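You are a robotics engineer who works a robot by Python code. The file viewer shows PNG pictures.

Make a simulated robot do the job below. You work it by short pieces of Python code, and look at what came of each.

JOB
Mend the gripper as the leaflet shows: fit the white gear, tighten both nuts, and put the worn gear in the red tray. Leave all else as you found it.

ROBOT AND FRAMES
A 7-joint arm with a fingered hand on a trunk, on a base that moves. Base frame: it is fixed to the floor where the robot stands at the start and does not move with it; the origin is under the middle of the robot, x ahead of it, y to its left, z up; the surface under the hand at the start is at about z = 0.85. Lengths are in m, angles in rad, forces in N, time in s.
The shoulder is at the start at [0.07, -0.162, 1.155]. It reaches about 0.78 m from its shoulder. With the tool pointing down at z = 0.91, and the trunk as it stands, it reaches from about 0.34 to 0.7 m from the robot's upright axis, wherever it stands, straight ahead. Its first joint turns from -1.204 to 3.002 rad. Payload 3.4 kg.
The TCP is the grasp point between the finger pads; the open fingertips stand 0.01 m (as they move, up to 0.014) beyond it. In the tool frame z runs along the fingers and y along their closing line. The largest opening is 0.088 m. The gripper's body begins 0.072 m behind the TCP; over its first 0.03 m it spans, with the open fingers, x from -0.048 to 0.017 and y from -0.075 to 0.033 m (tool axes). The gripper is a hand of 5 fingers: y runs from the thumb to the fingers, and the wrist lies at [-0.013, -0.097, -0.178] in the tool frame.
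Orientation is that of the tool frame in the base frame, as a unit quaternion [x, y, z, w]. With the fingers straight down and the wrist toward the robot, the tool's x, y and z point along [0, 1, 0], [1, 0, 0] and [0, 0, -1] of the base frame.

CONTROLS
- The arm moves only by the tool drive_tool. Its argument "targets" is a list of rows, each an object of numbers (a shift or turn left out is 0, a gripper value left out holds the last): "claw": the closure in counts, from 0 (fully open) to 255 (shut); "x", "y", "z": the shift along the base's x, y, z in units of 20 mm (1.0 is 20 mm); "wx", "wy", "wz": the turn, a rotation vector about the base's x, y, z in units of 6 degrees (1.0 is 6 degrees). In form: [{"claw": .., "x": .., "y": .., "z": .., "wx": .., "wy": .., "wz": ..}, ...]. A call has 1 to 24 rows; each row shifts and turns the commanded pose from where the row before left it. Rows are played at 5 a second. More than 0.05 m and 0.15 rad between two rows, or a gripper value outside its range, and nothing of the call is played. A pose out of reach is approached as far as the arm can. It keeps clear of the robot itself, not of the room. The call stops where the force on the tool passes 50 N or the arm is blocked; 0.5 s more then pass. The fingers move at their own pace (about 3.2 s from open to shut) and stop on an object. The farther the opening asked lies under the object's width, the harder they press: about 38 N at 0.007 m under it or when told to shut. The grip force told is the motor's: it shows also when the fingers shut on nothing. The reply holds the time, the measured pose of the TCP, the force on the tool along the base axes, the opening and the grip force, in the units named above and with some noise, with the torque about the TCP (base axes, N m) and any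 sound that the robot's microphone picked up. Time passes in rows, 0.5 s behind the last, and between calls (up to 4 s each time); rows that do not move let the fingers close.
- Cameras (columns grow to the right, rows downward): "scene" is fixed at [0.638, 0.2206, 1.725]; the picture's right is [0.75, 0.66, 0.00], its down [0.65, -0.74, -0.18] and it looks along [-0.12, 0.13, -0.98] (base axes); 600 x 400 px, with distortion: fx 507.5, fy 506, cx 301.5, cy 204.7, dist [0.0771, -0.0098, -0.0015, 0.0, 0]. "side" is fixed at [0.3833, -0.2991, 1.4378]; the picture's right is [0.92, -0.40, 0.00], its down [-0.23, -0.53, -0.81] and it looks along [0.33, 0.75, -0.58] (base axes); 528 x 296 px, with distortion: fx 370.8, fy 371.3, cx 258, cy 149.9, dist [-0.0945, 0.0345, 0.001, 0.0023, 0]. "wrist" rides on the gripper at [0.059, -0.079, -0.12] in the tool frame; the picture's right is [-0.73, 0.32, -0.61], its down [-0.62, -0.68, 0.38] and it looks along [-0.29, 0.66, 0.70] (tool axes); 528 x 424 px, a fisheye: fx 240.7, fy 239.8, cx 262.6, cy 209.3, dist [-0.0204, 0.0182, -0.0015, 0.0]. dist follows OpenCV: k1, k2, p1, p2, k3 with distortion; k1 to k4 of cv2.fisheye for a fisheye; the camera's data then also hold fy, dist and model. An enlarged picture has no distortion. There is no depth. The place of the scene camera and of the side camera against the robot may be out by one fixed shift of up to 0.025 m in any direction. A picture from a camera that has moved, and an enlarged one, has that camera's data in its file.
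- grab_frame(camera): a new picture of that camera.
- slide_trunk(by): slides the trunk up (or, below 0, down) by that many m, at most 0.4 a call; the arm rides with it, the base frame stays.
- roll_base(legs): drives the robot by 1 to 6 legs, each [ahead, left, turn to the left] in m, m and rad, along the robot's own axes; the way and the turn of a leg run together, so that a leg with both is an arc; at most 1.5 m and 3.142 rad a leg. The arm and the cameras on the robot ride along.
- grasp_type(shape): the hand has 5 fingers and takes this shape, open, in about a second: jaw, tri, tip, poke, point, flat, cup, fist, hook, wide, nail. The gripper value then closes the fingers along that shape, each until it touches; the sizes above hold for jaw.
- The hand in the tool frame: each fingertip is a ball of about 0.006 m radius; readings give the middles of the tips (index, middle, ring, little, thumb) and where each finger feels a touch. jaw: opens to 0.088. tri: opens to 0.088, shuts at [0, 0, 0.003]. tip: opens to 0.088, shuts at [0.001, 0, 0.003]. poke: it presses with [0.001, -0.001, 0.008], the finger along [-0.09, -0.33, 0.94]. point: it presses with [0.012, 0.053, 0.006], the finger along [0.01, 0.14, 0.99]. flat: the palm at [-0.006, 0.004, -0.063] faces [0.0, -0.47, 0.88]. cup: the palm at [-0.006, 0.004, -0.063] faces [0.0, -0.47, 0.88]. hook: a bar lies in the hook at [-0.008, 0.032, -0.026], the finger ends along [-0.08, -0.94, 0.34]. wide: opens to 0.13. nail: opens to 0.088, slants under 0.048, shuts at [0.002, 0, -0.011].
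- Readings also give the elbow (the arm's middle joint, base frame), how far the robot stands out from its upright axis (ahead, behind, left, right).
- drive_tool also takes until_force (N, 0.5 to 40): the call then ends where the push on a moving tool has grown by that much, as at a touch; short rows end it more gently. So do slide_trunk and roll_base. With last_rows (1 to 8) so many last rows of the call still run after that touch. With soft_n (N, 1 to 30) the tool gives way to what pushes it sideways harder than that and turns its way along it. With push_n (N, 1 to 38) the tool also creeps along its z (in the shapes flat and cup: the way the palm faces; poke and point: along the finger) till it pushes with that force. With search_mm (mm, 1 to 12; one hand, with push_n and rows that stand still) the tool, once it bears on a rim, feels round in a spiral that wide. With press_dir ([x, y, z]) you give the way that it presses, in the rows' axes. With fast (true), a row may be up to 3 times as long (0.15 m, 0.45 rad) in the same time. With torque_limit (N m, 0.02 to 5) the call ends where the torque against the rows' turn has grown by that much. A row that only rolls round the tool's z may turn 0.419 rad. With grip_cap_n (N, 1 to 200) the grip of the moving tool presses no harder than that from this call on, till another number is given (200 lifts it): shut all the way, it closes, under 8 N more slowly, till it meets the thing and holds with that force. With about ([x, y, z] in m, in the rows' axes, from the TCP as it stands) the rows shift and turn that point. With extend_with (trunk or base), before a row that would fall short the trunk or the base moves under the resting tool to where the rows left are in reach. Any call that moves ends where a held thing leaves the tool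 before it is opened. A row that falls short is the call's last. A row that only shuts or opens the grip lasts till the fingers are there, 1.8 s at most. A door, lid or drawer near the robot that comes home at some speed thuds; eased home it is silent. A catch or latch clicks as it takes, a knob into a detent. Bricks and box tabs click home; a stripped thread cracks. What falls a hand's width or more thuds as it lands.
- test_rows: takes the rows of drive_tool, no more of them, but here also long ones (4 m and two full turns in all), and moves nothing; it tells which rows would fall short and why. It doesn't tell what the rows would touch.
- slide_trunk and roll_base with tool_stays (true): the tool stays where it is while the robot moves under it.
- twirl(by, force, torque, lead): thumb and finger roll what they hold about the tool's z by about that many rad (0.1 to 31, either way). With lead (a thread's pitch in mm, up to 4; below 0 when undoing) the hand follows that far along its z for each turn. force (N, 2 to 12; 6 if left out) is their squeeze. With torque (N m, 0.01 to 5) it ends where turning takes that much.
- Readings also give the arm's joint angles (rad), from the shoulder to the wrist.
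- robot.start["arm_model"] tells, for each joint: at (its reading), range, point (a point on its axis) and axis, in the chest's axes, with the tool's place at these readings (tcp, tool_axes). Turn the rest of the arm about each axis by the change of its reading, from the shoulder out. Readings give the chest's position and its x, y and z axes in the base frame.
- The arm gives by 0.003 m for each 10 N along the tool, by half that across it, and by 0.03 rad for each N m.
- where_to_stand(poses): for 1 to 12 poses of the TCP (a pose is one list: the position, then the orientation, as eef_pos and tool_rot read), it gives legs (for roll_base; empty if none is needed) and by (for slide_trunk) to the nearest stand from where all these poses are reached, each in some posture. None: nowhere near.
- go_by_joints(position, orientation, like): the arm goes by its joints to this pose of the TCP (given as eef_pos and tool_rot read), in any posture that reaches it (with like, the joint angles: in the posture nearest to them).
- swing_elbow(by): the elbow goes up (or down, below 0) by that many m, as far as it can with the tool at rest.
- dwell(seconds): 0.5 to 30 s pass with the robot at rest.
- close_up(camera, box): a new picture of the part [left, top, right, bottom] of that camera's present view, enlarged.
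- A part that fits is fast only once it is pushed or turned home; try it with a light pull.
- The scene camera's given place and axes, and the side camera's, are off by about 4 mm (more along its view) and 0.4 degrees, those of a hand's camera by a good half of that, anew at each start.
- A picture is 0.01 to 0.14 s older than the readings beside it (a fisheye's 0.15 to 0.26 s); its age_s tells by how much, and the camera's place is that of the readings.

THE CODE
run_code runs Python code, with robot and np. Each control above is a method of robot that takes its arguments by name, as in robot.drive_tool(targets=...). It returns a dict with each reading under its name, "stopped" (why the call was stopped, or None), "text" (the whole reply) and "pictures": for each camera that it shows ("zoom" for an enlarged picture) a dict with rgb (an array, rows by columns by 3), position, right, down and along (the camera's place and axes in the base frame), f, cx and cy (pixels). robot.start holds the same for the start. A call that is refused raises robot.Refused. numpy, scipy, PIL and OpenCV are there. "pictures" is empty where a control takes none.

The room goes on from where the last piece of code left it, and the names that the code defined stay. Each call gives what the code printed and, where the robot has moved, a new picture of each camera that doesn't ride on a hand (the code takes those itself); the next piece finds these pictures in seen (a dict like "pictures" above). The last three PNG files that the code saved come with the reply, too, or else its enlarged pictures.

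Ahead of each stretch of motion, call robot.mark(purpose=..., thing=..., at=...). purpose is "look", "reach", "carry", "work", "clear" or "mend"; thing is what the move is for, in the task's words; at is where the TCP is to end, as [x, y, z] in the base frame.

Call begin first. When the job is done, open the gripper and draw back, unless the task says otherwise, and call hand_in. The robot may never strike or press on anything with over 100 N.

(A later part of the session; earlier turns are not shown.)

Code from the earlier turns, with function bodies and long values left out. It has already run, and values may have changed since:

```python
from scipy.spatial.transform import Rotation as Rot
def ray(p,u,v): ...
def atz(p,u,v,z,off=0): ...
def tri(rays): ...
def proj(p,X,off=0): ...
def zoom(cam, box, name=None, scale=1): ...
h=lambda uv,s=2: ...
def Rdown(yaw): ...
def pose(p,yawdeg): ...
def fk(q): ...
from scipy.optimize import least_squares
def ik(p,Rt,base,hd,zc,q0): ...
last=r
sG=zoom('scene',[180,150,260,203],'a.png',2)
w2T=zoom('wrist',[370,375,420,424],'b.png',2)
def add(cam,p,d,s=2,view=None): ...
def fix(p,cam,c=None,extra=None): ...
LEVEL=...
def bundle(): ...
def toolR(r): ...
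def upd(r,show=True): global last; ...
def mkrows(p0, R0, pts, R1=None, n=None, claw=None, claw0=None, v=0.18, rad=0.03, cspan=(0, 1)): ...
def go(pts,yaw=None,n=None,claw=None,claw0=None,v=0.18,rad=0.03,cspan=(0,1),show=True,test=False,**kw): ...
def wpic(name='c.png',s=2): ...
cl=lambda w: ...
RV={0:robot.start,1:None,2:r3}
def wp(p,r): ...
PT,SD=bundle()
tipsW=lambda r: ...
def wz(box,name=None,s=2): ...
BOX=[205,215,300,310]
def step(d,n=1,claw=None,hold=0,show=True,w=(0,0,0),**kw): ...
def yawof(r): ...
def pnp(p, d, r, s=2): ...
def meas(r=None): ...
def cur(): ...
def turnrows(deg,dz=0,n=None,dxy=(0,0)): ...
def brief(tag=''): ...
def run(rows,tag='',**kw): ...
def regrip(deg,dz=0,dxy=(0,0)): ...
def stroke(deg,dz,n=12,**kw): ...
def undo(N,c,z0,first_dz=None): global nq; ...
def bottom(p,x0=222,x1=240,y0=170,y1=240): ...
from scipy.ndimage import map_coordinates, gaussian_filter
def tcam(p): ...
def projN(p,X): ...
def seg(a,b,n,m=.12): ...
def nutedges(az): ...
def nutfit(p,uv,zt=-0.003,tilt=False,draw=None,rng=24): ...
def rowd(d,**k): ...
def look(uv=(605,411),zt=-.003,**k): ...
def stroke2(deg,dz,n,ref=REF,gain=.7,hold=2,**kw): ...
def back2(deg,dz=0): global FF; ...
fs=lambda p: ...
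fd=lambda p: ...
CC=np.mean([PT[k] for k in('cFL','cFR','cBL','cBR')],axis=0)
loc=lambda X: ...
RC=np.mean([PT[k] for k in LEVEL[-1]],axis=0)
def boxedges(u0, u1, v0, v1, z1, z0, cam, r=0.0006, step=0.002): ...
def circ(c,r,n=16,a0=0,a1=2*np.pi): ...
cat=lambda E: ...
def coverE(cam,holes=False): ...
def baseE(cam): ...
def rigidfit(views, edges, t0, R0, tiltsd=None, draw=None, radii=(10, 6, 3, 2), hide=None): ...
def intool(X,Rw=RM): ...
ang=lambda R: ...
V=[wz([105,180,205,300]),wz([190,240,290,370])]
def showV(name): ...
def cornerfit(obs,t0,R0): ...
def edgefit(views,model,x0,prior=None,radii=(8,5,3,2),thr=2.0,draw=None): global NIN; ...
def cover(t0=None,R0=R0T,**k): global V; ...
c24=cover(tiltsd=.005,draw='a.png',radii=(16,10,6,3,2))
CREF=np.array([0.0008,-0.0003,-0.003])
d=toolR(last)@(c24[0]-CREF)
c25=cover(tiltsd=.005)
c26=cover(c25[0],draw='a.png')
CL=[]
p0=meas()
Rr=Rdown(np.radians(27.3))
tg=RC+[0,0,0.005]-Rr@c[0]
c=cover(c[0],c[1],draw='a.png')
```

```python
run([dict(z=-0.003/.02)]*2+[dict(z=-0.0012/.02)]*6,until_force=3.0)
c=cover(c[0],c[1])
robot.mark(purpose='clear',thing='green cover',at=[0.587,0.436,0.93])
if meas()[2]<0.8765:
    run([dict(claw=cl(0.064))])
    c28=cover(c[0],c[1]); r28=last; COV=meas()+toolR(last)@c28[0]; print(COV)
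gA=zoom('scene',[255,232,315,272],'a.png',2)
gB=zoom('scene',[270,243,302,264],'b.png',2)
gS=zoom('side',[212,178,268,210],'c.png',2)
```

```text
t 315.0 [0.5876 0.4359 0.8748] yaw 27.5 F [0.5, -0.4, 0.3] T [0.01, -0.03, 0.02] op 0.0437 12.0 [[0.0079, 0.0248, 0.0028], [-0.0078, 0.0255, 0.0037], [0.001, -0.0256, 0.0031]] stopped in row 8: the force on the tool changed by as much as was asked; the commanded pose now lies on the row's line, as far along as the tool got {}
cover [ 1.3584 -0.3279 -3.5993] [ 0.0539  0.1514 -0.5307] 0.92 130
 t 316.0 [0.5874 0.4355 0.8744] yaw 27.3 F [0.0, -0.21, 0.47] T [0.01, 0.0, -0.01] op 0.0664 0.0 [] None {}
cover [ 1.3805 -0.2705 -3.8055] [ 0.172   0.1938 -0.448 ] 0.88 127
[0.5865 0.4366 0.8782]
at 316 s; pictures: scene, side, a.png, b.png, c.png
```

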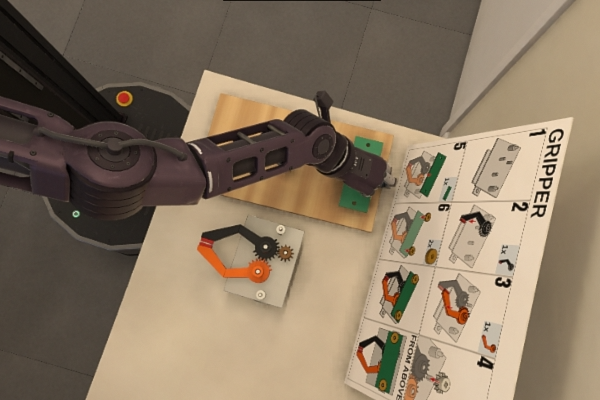

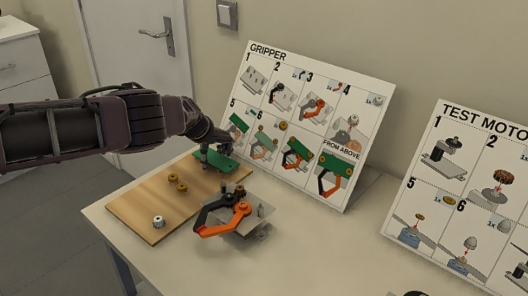

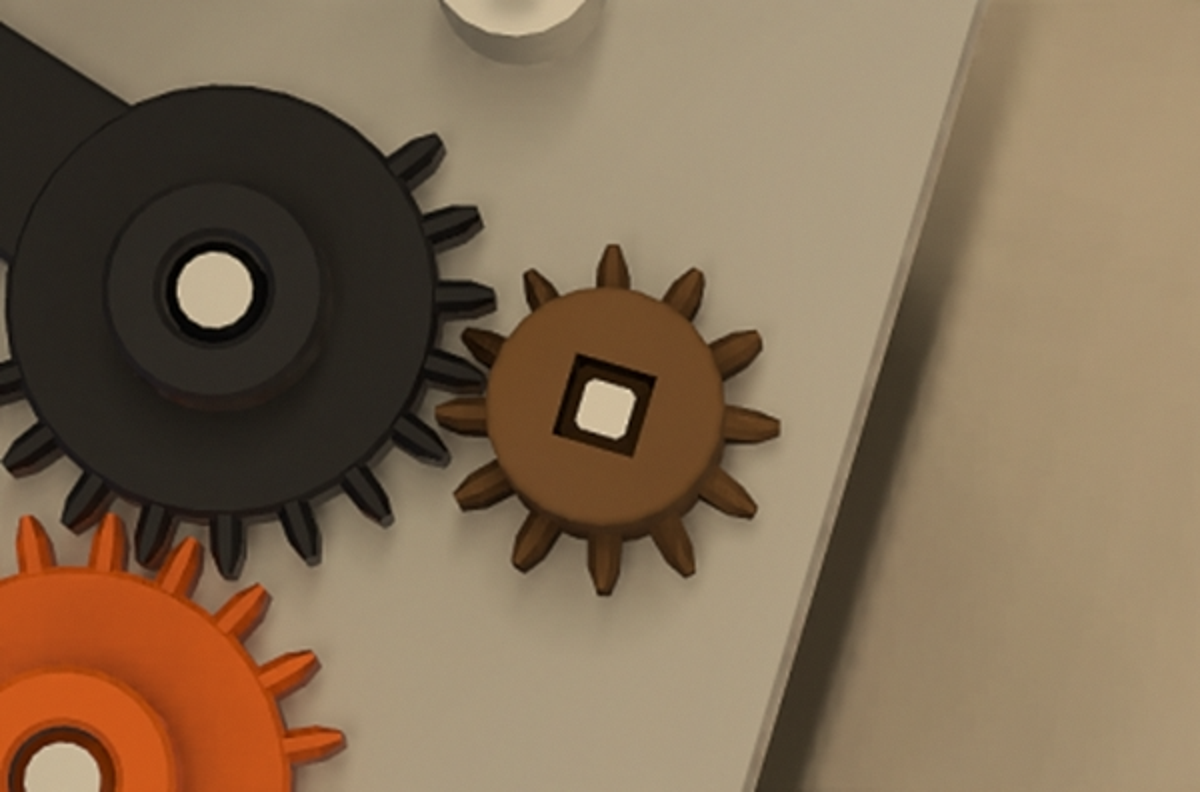

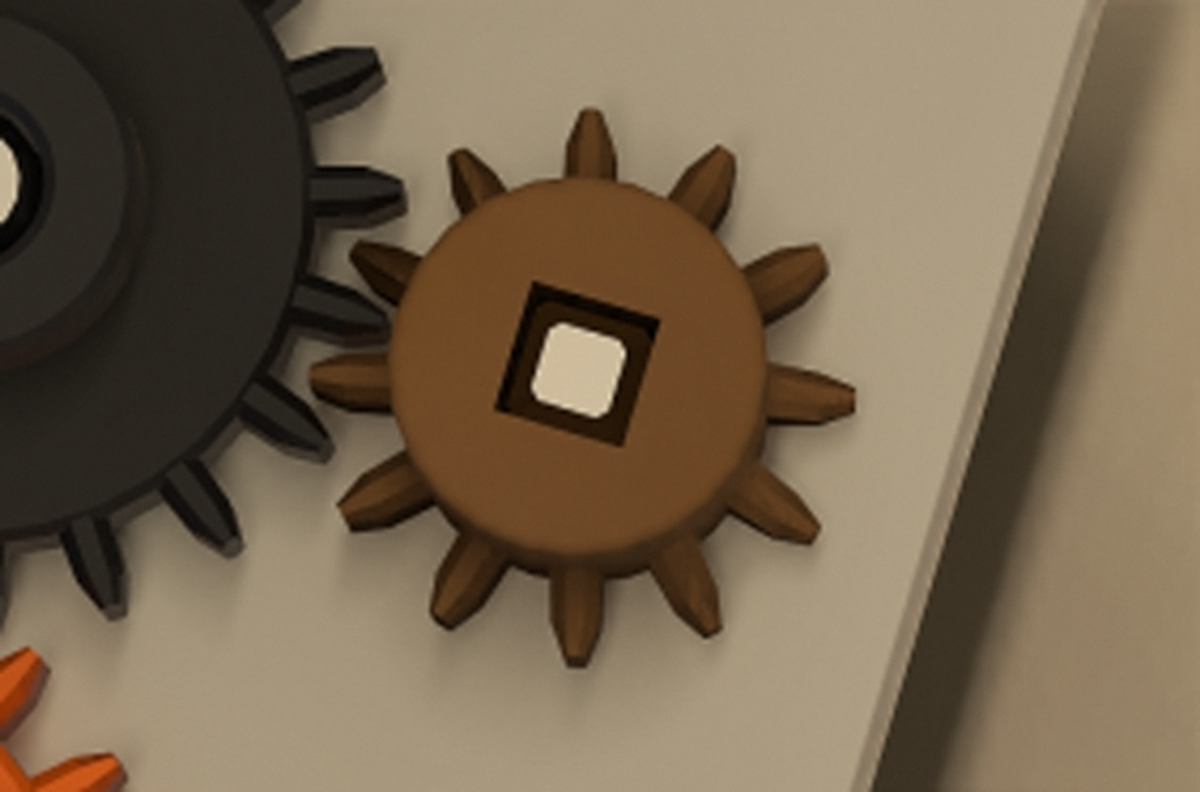

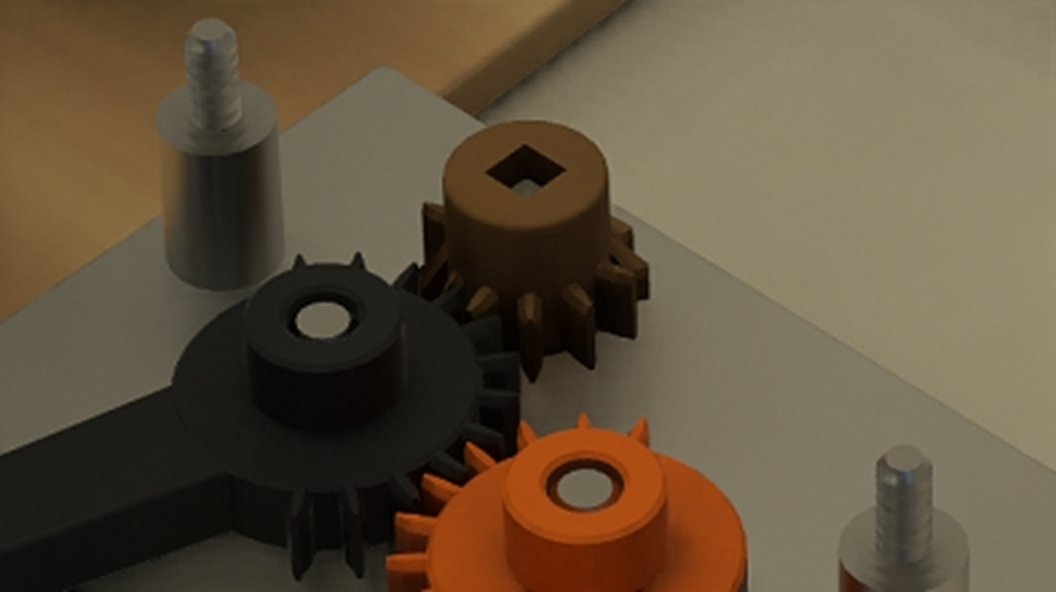

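```python
G=[tri([ray(fs(gB),*h(a)),ray(fd(gS),*h(b))])[0] for a,b in [((533,280),(485,172)),((661,319),(525,143)),((623,447),(567,170)),((494,409),(526,196))]]
for g in G: print(loc(g))
GB=np.mean(G,axis=0); print('brown',GB,loc(GB))
def sqyaw(P):
    P=np.array(P)[:,:2]; d=P-P.mean(0); z=(d[:,0]+1j*d[:,1]); return (np.degrees(np.angle(-(z**4).sum()))/4)%90, np.abs(z).mean()*2**.5
print(sqyaw([atz(fs(gB),*h(a),GB[2]) for a in [(533,280),(661,319),(623,447),(494,409)]]))
GW=np.mean([PT[k] for k in LEVEL[-2]],axis=0); print('white',GW,sqyaw([PT[k] for k in LEVEL[-2]]))
for k,a,b in [('pK',(215,290),(323,320)),('pO',(63,780),(585,489))]:
    PT[k]=tri([ray(fs(gA),*h(a)),ray(fd(gS),*h(b))])[0]; print(k,loc(PT[k]))
print('hub r',np.linalg.norm(atz(fs(gB),*h((390,366)),GB[2])-atz(fs(gB),*h((766,366)),GB[2]))/2)
TT=[atz(fs(gB),*h(a),CC[2]-.016) for a in [(591,108),(725,147),(824,252),(853,397),(815,532),(710,631),(576,661),(439,620),(341,514),(310,375),(352,245),(456,150)]]
d=np.array(TT)[:,:2]-np.mean(TT,0)[:2]; print(np.degrees(np.arctan2(d[:,1],d[:,0]))%30,np.linalg.norm(d,axis=1).mean())
TW=[atz(fs(sG),*h(a),GW[2]-.0105) for a in [(623,261),(681,276),(724,317),(740,375),(725,437),(682,483),(621,500),(560,483),(517,438),(501,380),(517,321),(562,278)]]
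d=np.array(TW)[:,:2]-np.mean(TW,0)[:2]; print(np.degrees(np.arctan2(d[:,1],d[:,0]))%30,np.linalg.norm(d,axis=1).mean())
for yw in (25,32,42,50): print(yw,ik(GW,Rdown(np.radians(yw)),(0,.169),.397,1.269,np.array([1.4,.5,-2.1,2.1,-2.6,1.2,-1.3])))
for yw in (-65,-55,-45): print(yw,ik(GB,Rdown(np.radians(yw)),(0,.169),.397,1.269,np.array([1.8,.3,-2.4,1.4,-1.6,1.3,-.7])))
TC=[atz(fix(wp(w2T,RV[1]),'wrist'),*h(a),0.881) for a in [(445,697),(594,745),(503,273),(371,200)]]; print(np.array(TC),np.mean(TC,0))
for yw in (-55,-40,-25,-10): print(yw,ik([*np.mean(TC,0)[:2],.875],Rdown(np.radians(yw)),(0,.169),.397,1.269,np.array([1.5,1.2,-2.0,1.3,-1.9,.8,-1.8])))
```

```text
[14.1664 23.5722 -5.2313]
[20.8309 23.5786 -5.165 ]
[20.8457 16.9273 -5.4057]
[14.1231 16.8861 -4.9313]
brown [0.5811 0.2469 0.9328] [17.4915 20.241  -5.1833]
(np.float64(24.676406492054337), np.float64(0.006710085900432799))
white [0.4054 0.2774 0.8817] (np.float64(27.28136047016734), np.float64(0.006684662682185634))
pK [-14.9503  20.251   -6.2108]
pO [-14.992  -20.1057  -6.2696]
hub r 0.009408890278987838
[ 9.7699 10.5688 10.2181  8.8049  9.108   8.8792 10.0936  9.8727  9.2286
  8.9988  9.966   9.7279] 0.013885311699908203
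[11.8271 12.8534 13.4191 13.2445 11.7913 12.0383 12.6838 12.6414 11.9107
 11.8356 11.9048 12.0561] 0.01406397240420583
25 (array([ 1.3524,  0.5356, -2.1636,  2.0888, -2.8103,  1.2737, -1.1627]), np.float64(0.001036384876573582), array([ 0.3369, -0.2983, -0.0753]))
32 (array([ 1.2149,  0.6391, -1.9856,  2.0923, -2.8565,  1.2219, -1.4273]), np.float64(0.0009663173294223481), array([ 0.3122, -0.3243, -0.1022]))
42 (array([ 1.0472,  0.7301, -1.7648,  2.0855, -2.8505,  1.1137, -1.7666]), np.float64(0.0008163105690944572), array([ 0.282 , -0.3462, -0.1288]))
50 (array([ 0.9716,  0.77  , -1.656 ,  2.0702, -2.796 ,  1.0137, -1.9956]), np.float64(0.0006859139068764227), array([ 0.2674, -0.3556, -0.1378]))
-65 (array([ 1.6399,  0.1146, -2.4542,  1.0976, -1.4936,  1.3415, -0.6428]), np.float64(0.0006118455899805362), array([ 0.3788, -0.1783, -0.0002]))
-55 (array([ 1.6604,  0.1658, -2.4286,  1.2208, -1.6338,  1.292 , -0.6834]), np.float64(0.00046064977209865594), array([ 0.3775, -0.1935,  0.0065]))
-45 (array([ 1.6708,  0.2233, -2.3991,  1.329 , -1.7792,  1.2513, -0.7364]), np.float64(0.0003866041027718424), array([ 0.3752, -0.2105,  0.01  ]))
[[ 0.546  -0.2101  0.881 ]
 [ 0.5854 -0.2943  0.881 ]
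 [ 0.6748 -0.2508  0.881 ]
 [ 0.6371 -0.1684  0.881 ]] [ 0.6108 -0.2309  0.881 ]
-55 (array([ 1.0027,  1.2604, -1.6419,  1.1138, -2.2663,  0.8564, -1.4363]), np.float64(0.00025010770529094756), array([ 0.1705, -0.4464, -0.0667]))
-40 (array([ 0.8831,  1.3193, -1.5209,  1.1525, -2.2957,  0.6796, -1.6548]), np.float64(0.00027104400148554624), array([ 0.1508, -0.4531, -0.0649]))
-25 (array([ 0.814 ,  1.3549, -1.4744,  1.1346, -2.1874,  0.4736, -1.9735]), np.float64(0.00019643344929223624), array([ 0.1394, -0.4566, -0.0621]))
-10 (array([ 0.8263,  1.3643, -1.5265,  1.0599, -1.7196,  0.2884, -2.6227]), np.float64(0.001160985667951452), array([ 0.1372, -0.4575, -0.0605]))
at 316 s; pictures: none, as the robot has not moved
```

```python
def gearE(cam):
    s=.00335; E=[]
    C=[(s,s),(-s,s),(-s,-s),(s,-s)]
    for i in range(4): E.append(seg([*C[i],0],[*C[(i+1)%4],0],10,.1))
    az=np.arctan2(cam[1],cam[0]); r=.0007
    X,D=circ([0,0,-r],.0095-r,40,az+np.pi/2+.05,az+1.5*np.pi)
    N=np.cross(D,X-cam); N/=np.linalg.norm(N,axis=1)[:,None]; N*=np.sign((N[:,:2]*X[:,:2]).sum(1))[:,None]; E.append((X+N*r,D))
    E.append(circ([0,0,-.0002],.0093,24,az-1.2,az+1.3))
    return cat(E)
def gearfit(p,t0,R0,tiltsd=.003,draw=None,rng=24,zsd=None):
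    q=tcam(p); X,D=gearE(R0.T@(q['position']-t0)); Xw=t0+X@R0.T; Dw=D@R0.T
    im=gaussian_filter(np.sqrt(p['rgb'].astype(float))*16,(1.2,1.2,0)); gy,gx=np.gradient(im,axis=(0,1))
    U=projN(q,Xw); t=projN(q,Xw+Dw*1e-4)-U; t/=np.linalg.norm(t,axis=1)[:,None]
    g=np.arange(-rng,rng+1,1); sh=np.stack(np.meshgrid(g,g),-1).reshape(-1,2)
    S=np.clip(np.round(U[None]+sh[:,None]).astype(int),0,527)
    G=np.linalg.norm(gx[S[...,1],S[...,0]]*-t[None,:,1,None]+gy[S[...,1],S[...,0]]*t[None,:,0,None],axis=2)
    k=np.argmax(np.minimum(G,8).mean(1)); o,d=ray(q,*(projN(q,t0)+sh[k])); t1=o+d*(t0[2]-o[2])/d[2]
    g=rigidfit([p],gearE,t1,R0,tiltsd=tiltsd,draw=draw,radii=(4,3,2))
    print('gear',g[0]*1000,ang(g[1]),g[2],NIN); return g
GREF=np.array([-0.0006,0.0005,-0.003])
robot.mark(purpose='reach',thing='worn gear',at=[0.581,0.247,0.930])
p0=meas(); Rg=Rdown(np.radians(-58)); tg=GB-Rg@GREF
rows=mkrows(p0,toolR(last),[p0+[0,0,.03]],None,n=3)[:3]
rows=[dict(z=.25),dict(z=.6),dict(z=.9)]
r2=mkrows(p0+[0,0,.035],toolR(last),[[p0[0]-.003,p0[1]-.01,0.99],[tg[0],tg[1],0.99],tg+[0,0,0.028]],Rg,n=15,claw=cl(0.030),claw0=cl(0.064),cspan=(0,.8),rad=.05)
r2[0]['z']+=.55; r2[1]['z']+=.15; r2[2]['z']-=.2; r2[3]['z']-=.5
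run(rows+r2); print(last['fingertips'],last['joint angles'])
w29=wz(BOX); g29=gearfit(w29,*intool(GB),draw='a.png')
s29=zoom('side',[205,160,275,205],'c.png',2)
```

```text
t 320.1 [0.5807 0.2478 0.9593] yaw -58.2 F [-0.6, 0.1, -0.1] T [-0.03, -0.01, 0.0] op 0.031 0.0 [] None {}
[[0.007, 0.0213, 0.0025], [-0.0077, 0.0209, 0.0027], [-0.0211, -0.0066, -0.046], [-0.0308, -0.0071, -0.0523], [-0.0009, -0.0218, 0.0018]] [1.705, 0.197, -2.367, 1.264, -1.625, 1.379, -0.656]
gear [-0.8686 -2.135  25.3389] [-0.1477  0.1927 81.9955] 0.71 65
at 320 s; pictures: scene, side, a.png, c.png
```

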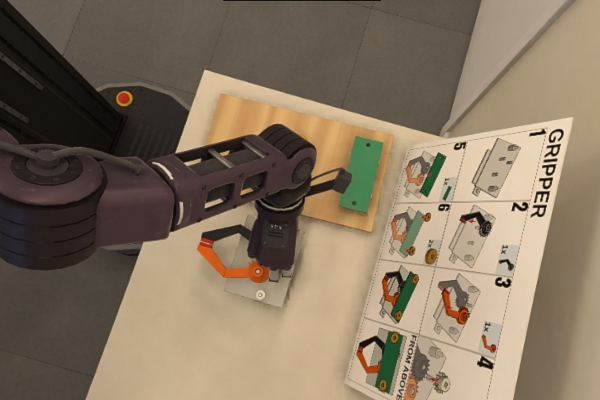

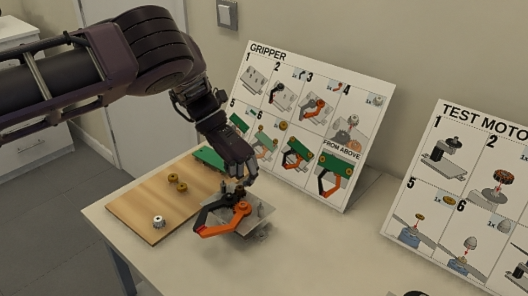

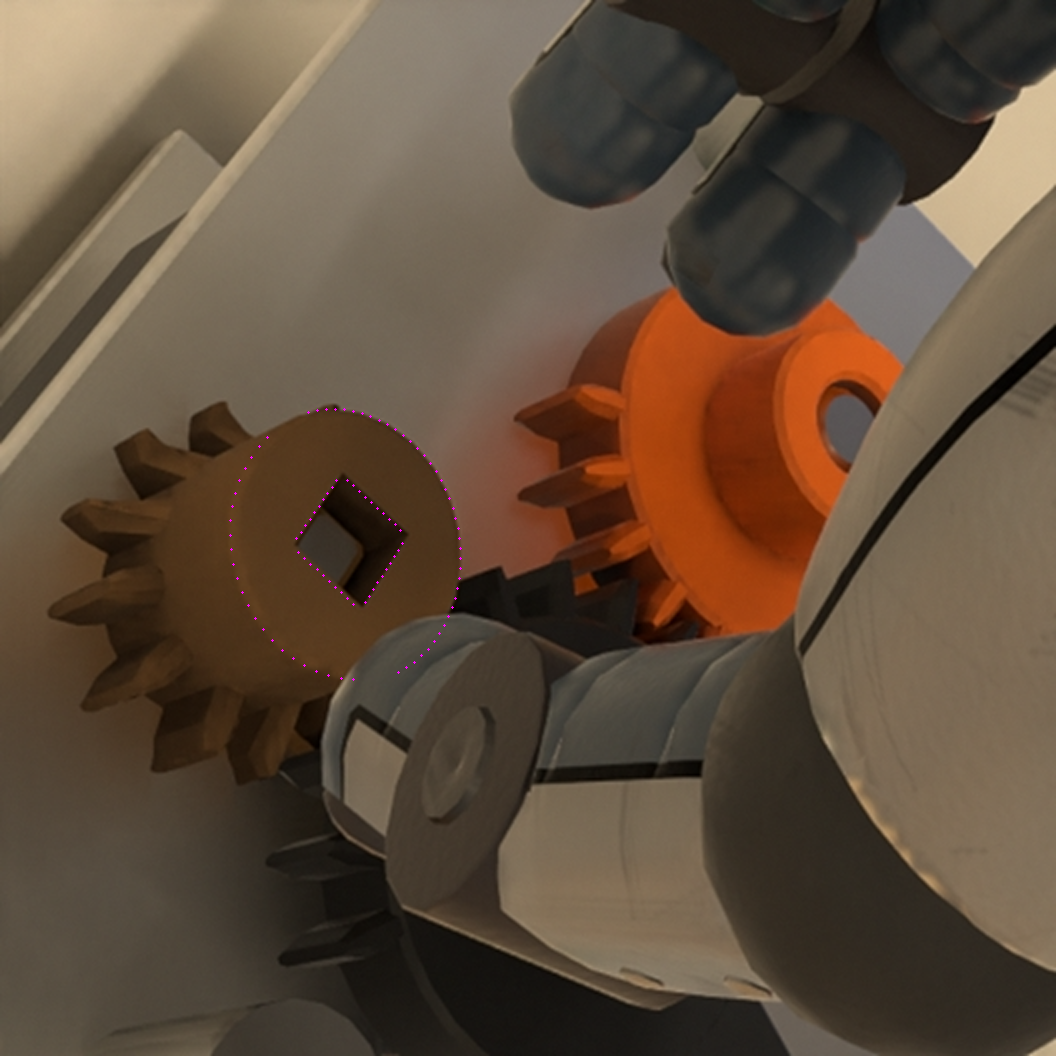

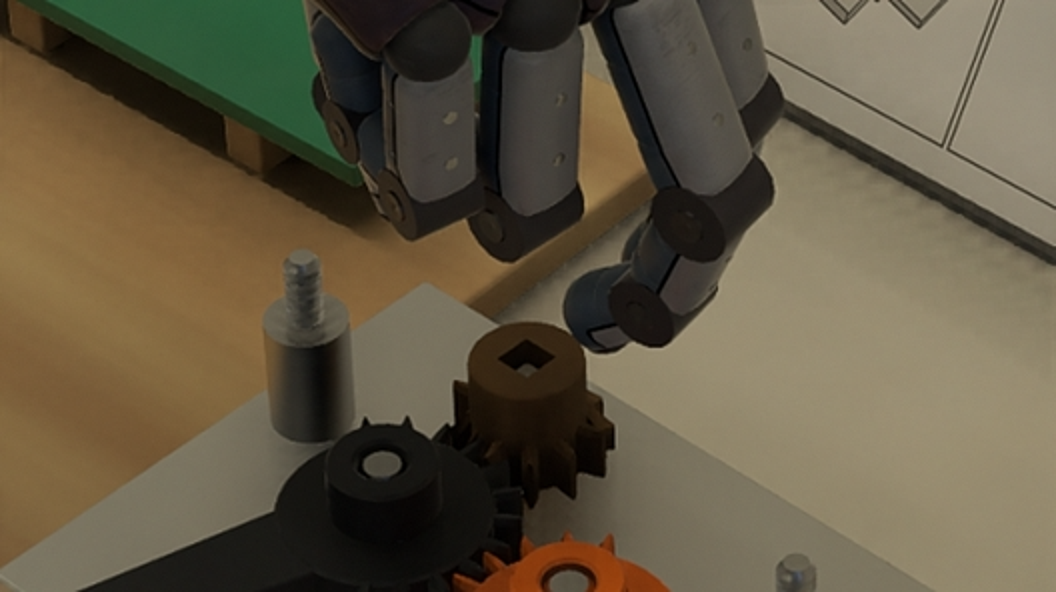

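```python
r29=last
print(intool(GB)[0]*1000)
wpic('a.png')
w29b=wz([150,265,250,365],'b.png')
w29c=wz([225,165,315,255],'c.png')
for nm,p in (('b',w29b),('c',w29c),('0',w29)):
    print(nm,{k:np.round(proj(fix(p,'wrist'),PT[k])*2+.5) for k in ('sL','sR','bBR','pO','pK')})
```

```text
[-0.1893  0.9914 26.41  ]
b {'sL': array([941., 398.]), 'sR': array([1348., -388.]), 'bBR': array([1024., -526.]), 'pO': array([1255.,  -84.]), 'pK': array([1119.,  201.])}
c {'sL': array([ 185., 1792.]), 'sR': array([824., 558.]), 'bBR': array([316., 341.]), 'pO': array([ 678., 1035.]), 'pK': array([ 464., 1483.])}
0 {'sL': array([ 415., 1075.]), 'sR': array([984., -24.]), 'bBR': array([ 531., -216.]), 'pO': array([854., 401.]), 'pK': array([663., 800.])}
at 320 s; pictures: a.png, b.png, c.png
```

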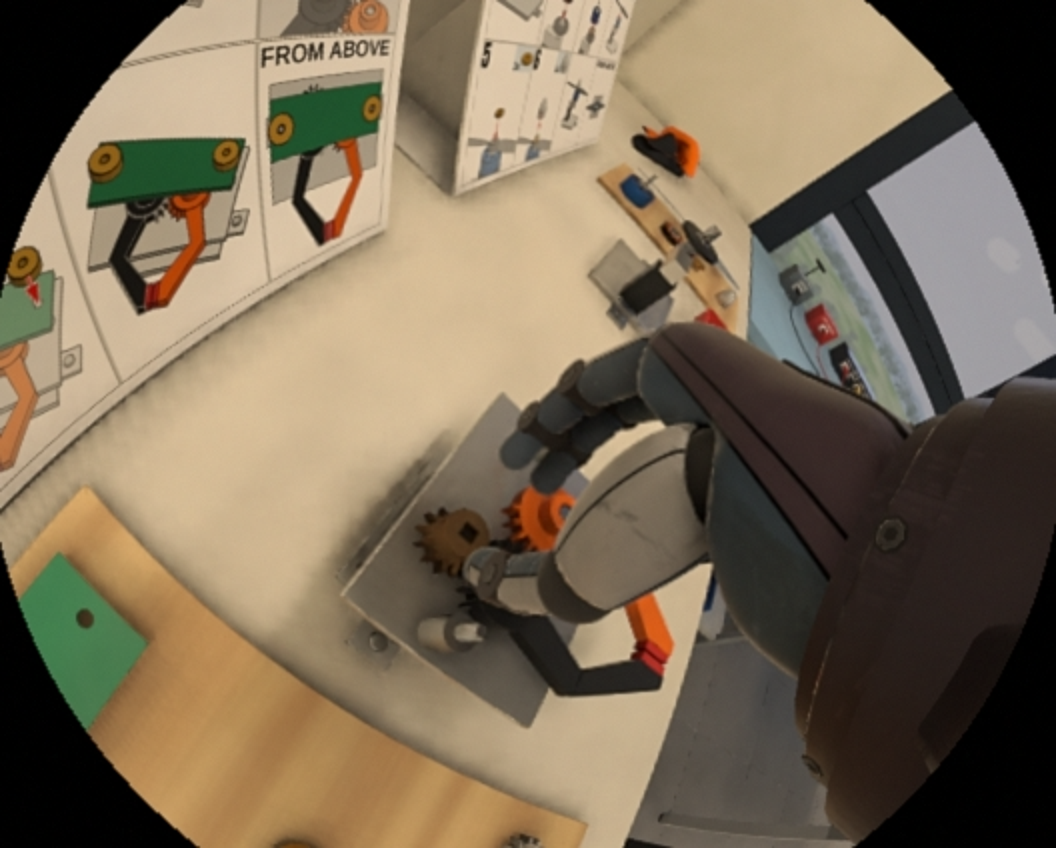

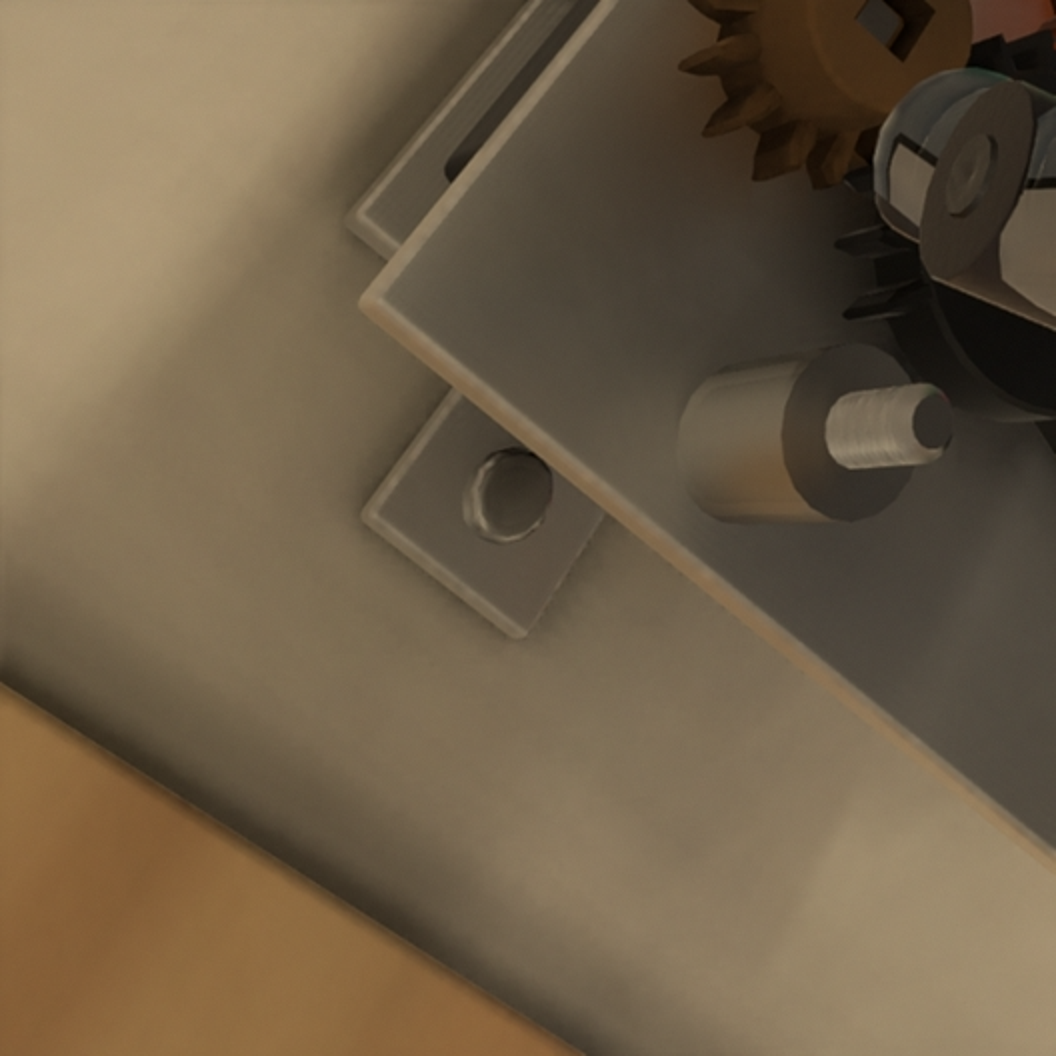

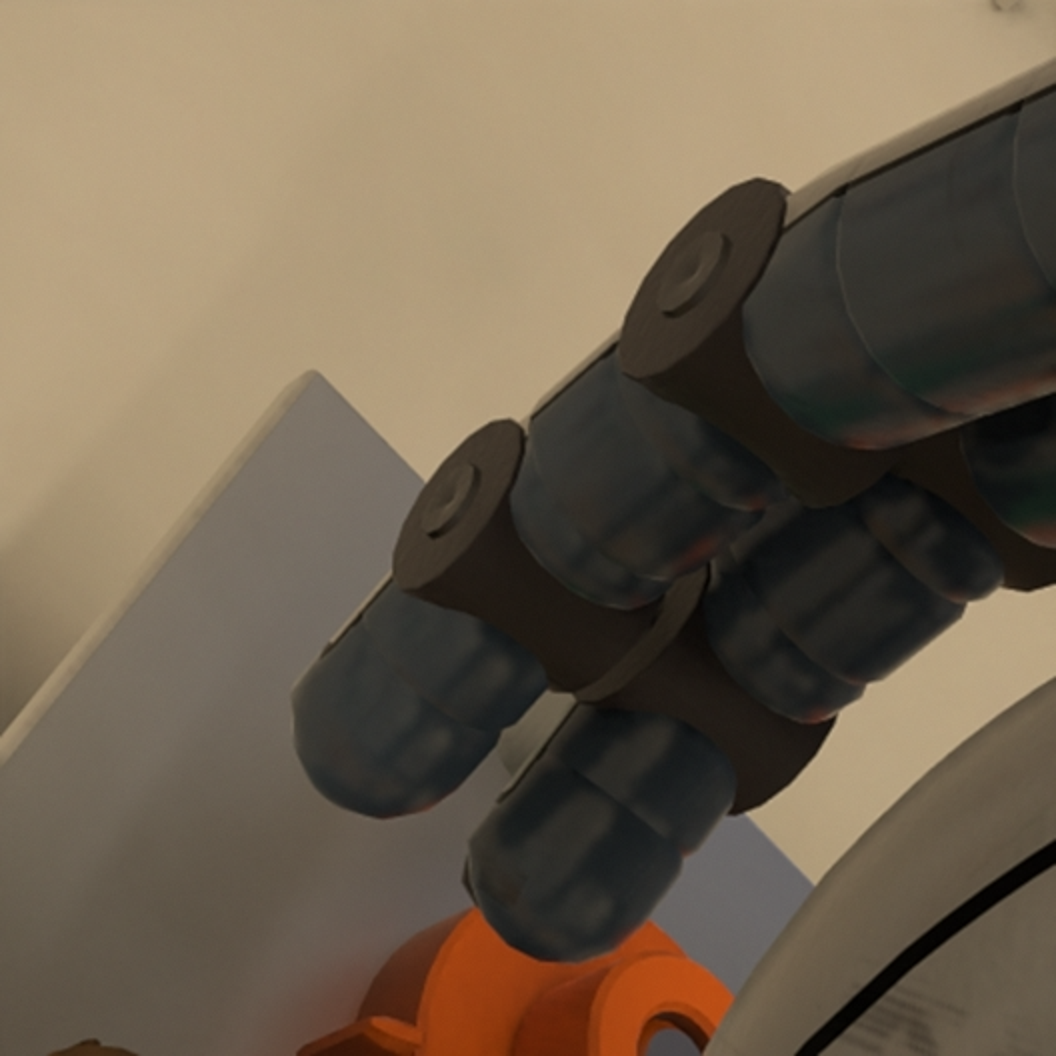

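```python
GL=loc(GB)/1000
def cornerfit(obs,t0,R0,rsd=None):
    def f(x):
        Rm=R0@Rot.from_rotvec(x[3:]).as_matrix()
        return np.concatenate([proj(q,x[:3]+Rm@np.array(X))-h(uv) for q,X,uv in obs]+([x[3:]/rsd*.7] if rsd else []))
    s=least_squares(f,np.r_[t0,0,0,0],x_scale=1e-3); print('res',np.round(s.fun,1))
    return s.x[:3],R0@Rot.from_rotvec(s.x[3:]).as_matrix()
L=lambda k: loc(PT[k])/1000
s_=.00335
obs=[(tcam(w29b),L('sL'),(933,422)),(tcam(w29c),L('bBR'),(316,368)),(tcam(w29b),[.0364,.0636,-.0254],(377,302))]
obs+=[(tcam(w29),GL+[a*s_,b*s_,0],uv) for (a,b),uv in zip([(1,-1),(-1,-1),(-1,1),(1,1)],[(343,473),(409,536),(362,609),(294,543)])]
t,Rm=cornerfit(obs,*intool(CC),rsd=.003); print((t+Rm@GL)*1000,ang(Rm),ang(intool(CC)[1]))
m29=(t,Rm)
def modelE(cam):
    E=boxedges(-.0598,.0367,-.0638,.0638,-.0254,-.0294,cam,r=.0009)
    E+=[circ([*L('sL')[:2],.0083],.002,20),circ([*L('sL')[:2],-.005],.007,40)]
    return cat(E)
m=rigidfit([w29b,w29c,w29],modelE,t,Rm,tiltsd=.003,draw='a.png',radii=(3,2,2)); print((m[0]+m[1]@GL)*1000,ang(m[1]),m[2],NIN)
```

```text
res [-0.1  0.7 -0.2 -0.2  0.7  0.2 -0.3 -0.1 -0.4 -0.8  0.2 -0.8  0.2  0.9
  0.  -0.  -1.6]
[-1.7195 -1.004  27.1676] [-0.1221  0.2111 82.4968] [-0.1351  0.2108 82.8801]
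[-1.6268 -0.7133 27.2338] [ 0.2073 -0.2919 82.633 ] 0.74 131
at 320 s; pictures: a.png
```

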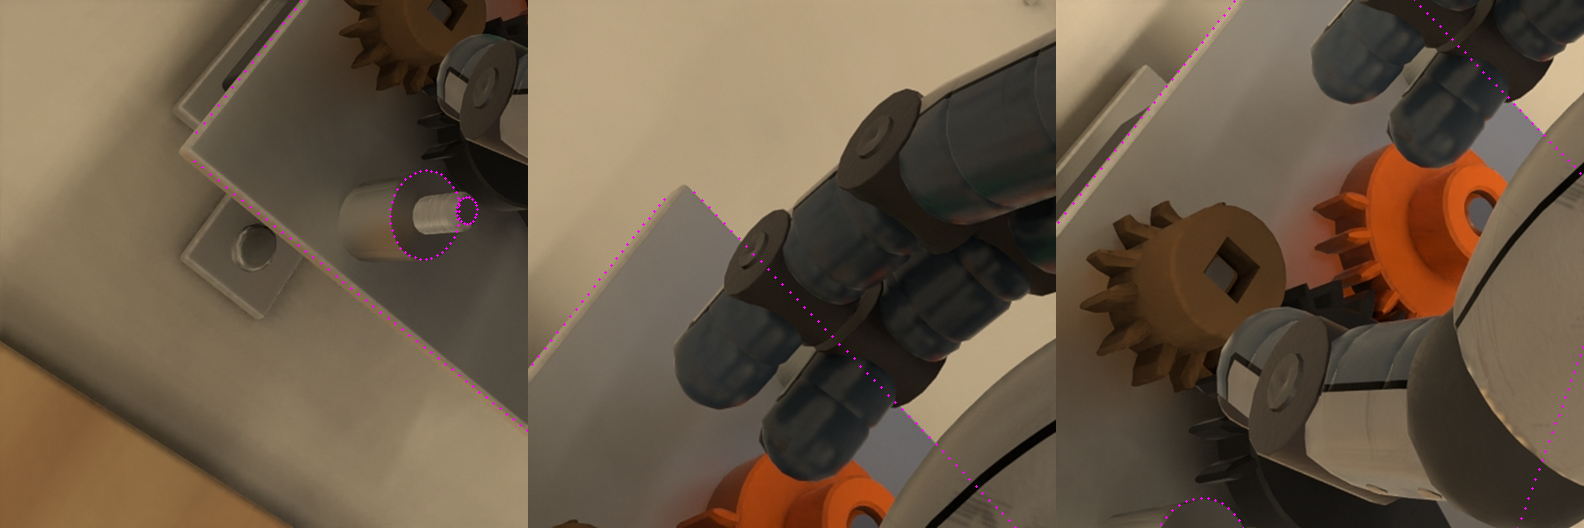

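```python
_gE=gearE
def gearE(cam):
    X,D=_gE(cam); return X*1.0125,D
d=toolR(last)@(t+Rm@GL-GREF)
go([meas()+d+[0,0,.0005]],-58,n=6,show=False,until_force=4); brief()
MB=[[150,255,265,370],[215,160,305,250],BOX]
def model(guess=None,draw=None,radii=(14,8,4,2,2)):
    global VM
    VM=[wz(b) for b in MB]; t0,R0=intool(CC)
    if guess is not None: t0=guess-R0@GL
    m=rigidfit(VM,modelE,t0,R0,tiltsd=.002,draw=draw,radii=radii); print('shaft at',(m[0]+m[1]@GL)*1000,ang(m[1]),m[2],NIN); return m
w30=wz(BOX); g30=gearfit(w30,GREF,intool(GB)[1],draw='a.png')
m30=model(g30[0],draw='b.png')
```

```text
t 322.0 [0.5791 0.2491 0.9288] yaw -57.5 F [0.6, -1.0, -0.6] T [0.03, 0.0, 0.03] op 0.031 0.1 [] None {}
gear [-1.6102  3.0114 -1.114 ] [ 0.0011 -0.0117 82.1808] 0.95 88
shaft at [ 0.4273  1.0547 -4.682 ] [ 0.1893  0.455  81.9486] 0.87 146
at 322 s; pictures: scene, side, a.png, b.png
```

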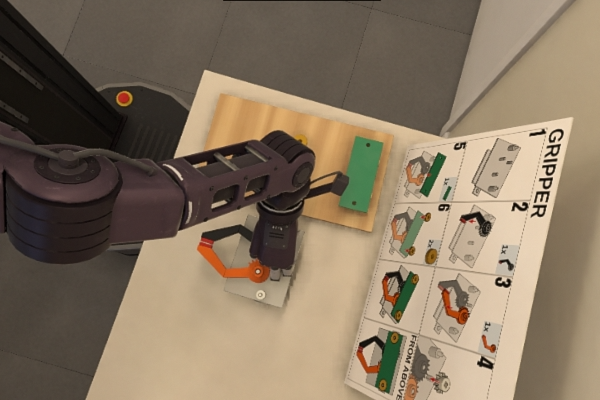

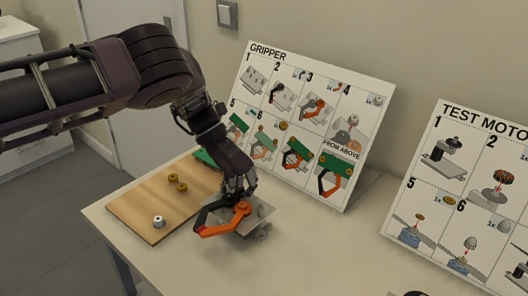

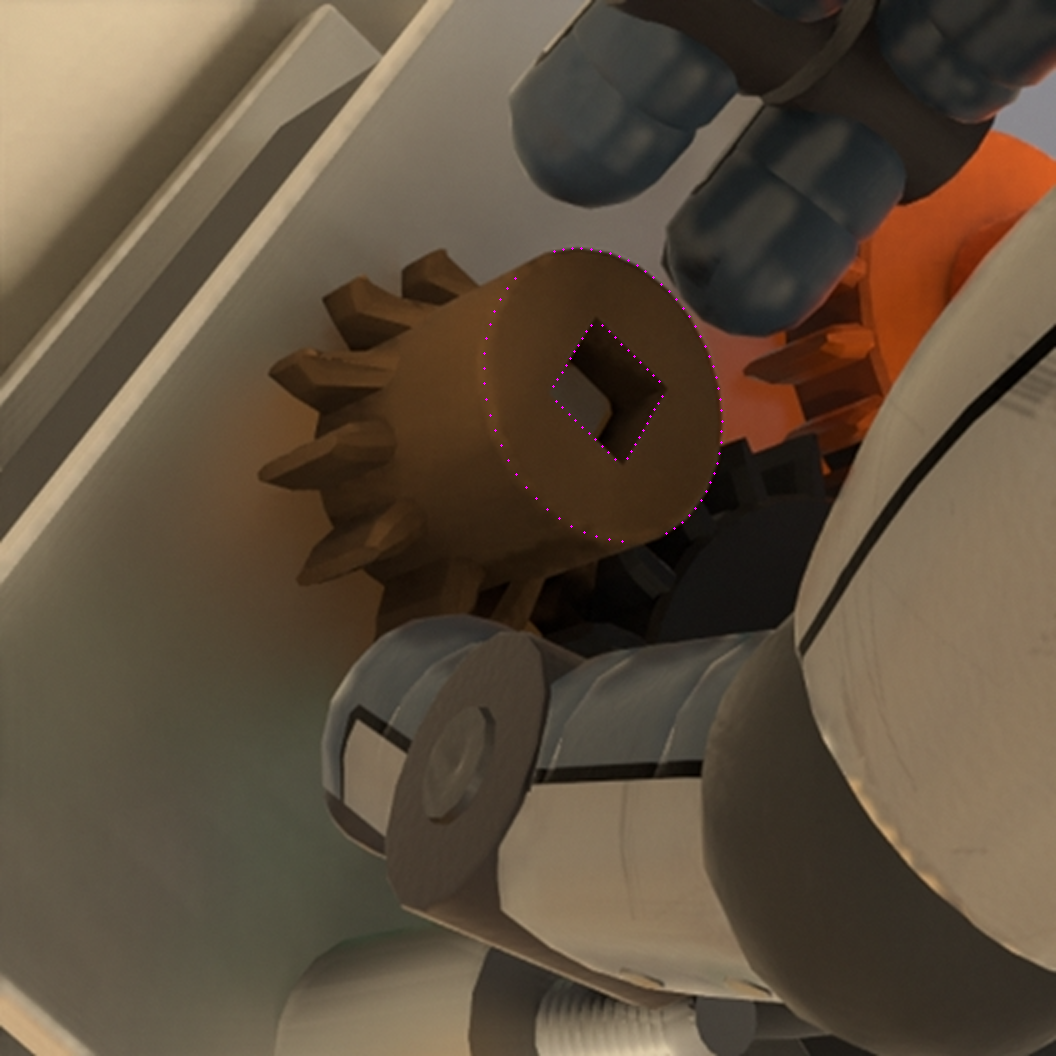

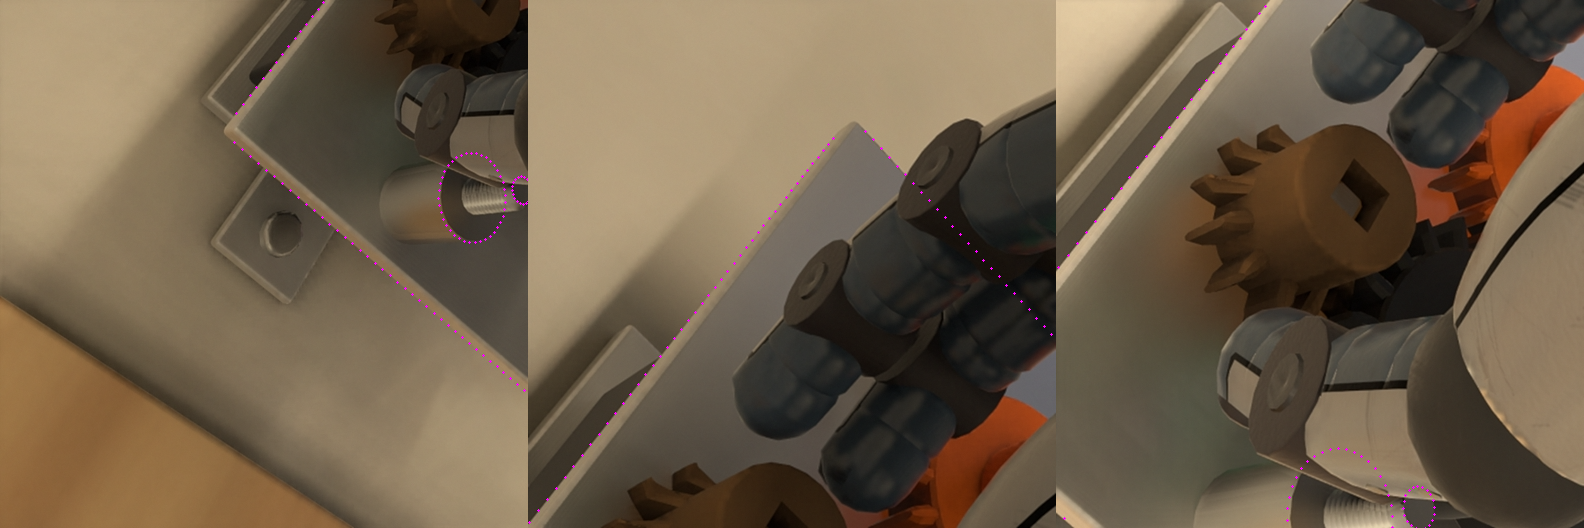

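```python
gearE=_gE
VM30=VM; r30=last
d=toolR(last)@np.array([0.0001,0.0009,0])
run([rowd(d,claw=cl(0.024))]+[dict(claw=cl(0.008))]+[dict(x=0.)]*3,grip_cap_n=10)
print(last['fingertips'])
w31=wz(BOX); g31=gearfit(w31,GREF,intool(GB)[1],draw='a.png'); r31=last
VM31=[wz(b) for b in MB]
s31=zoom('side',[205,165,275,210],'c.png',2)
```

```text
t 324.1 [0.5801 0.2499 0.929 ] yaw -57.5 F [0.56, -0.48, 0.17] T [0.02, -0.05, 0.03] op 0.0136 10.3 [[0.0056, 0.0081, 0.0032], [-0.0053, 0.0124, 0.0107], [-0.0005, -0.0086, 0.0038]] None {}
[[0.0082, 0.0111, 0.0037], [-0.0088, 0.0148, 0.0038], [-0.0208, -0.006, -0.0518], [-0.0302, -0.0072, -0.0567], [0.0007, -0.0129, 0.0017]]
gear [-2.9178  2.9232 -0.0137] [ 0.0314  0.0124 83.0097] 0.7 66
at 324 s; pictures: scene, side, a.png, c.png
```

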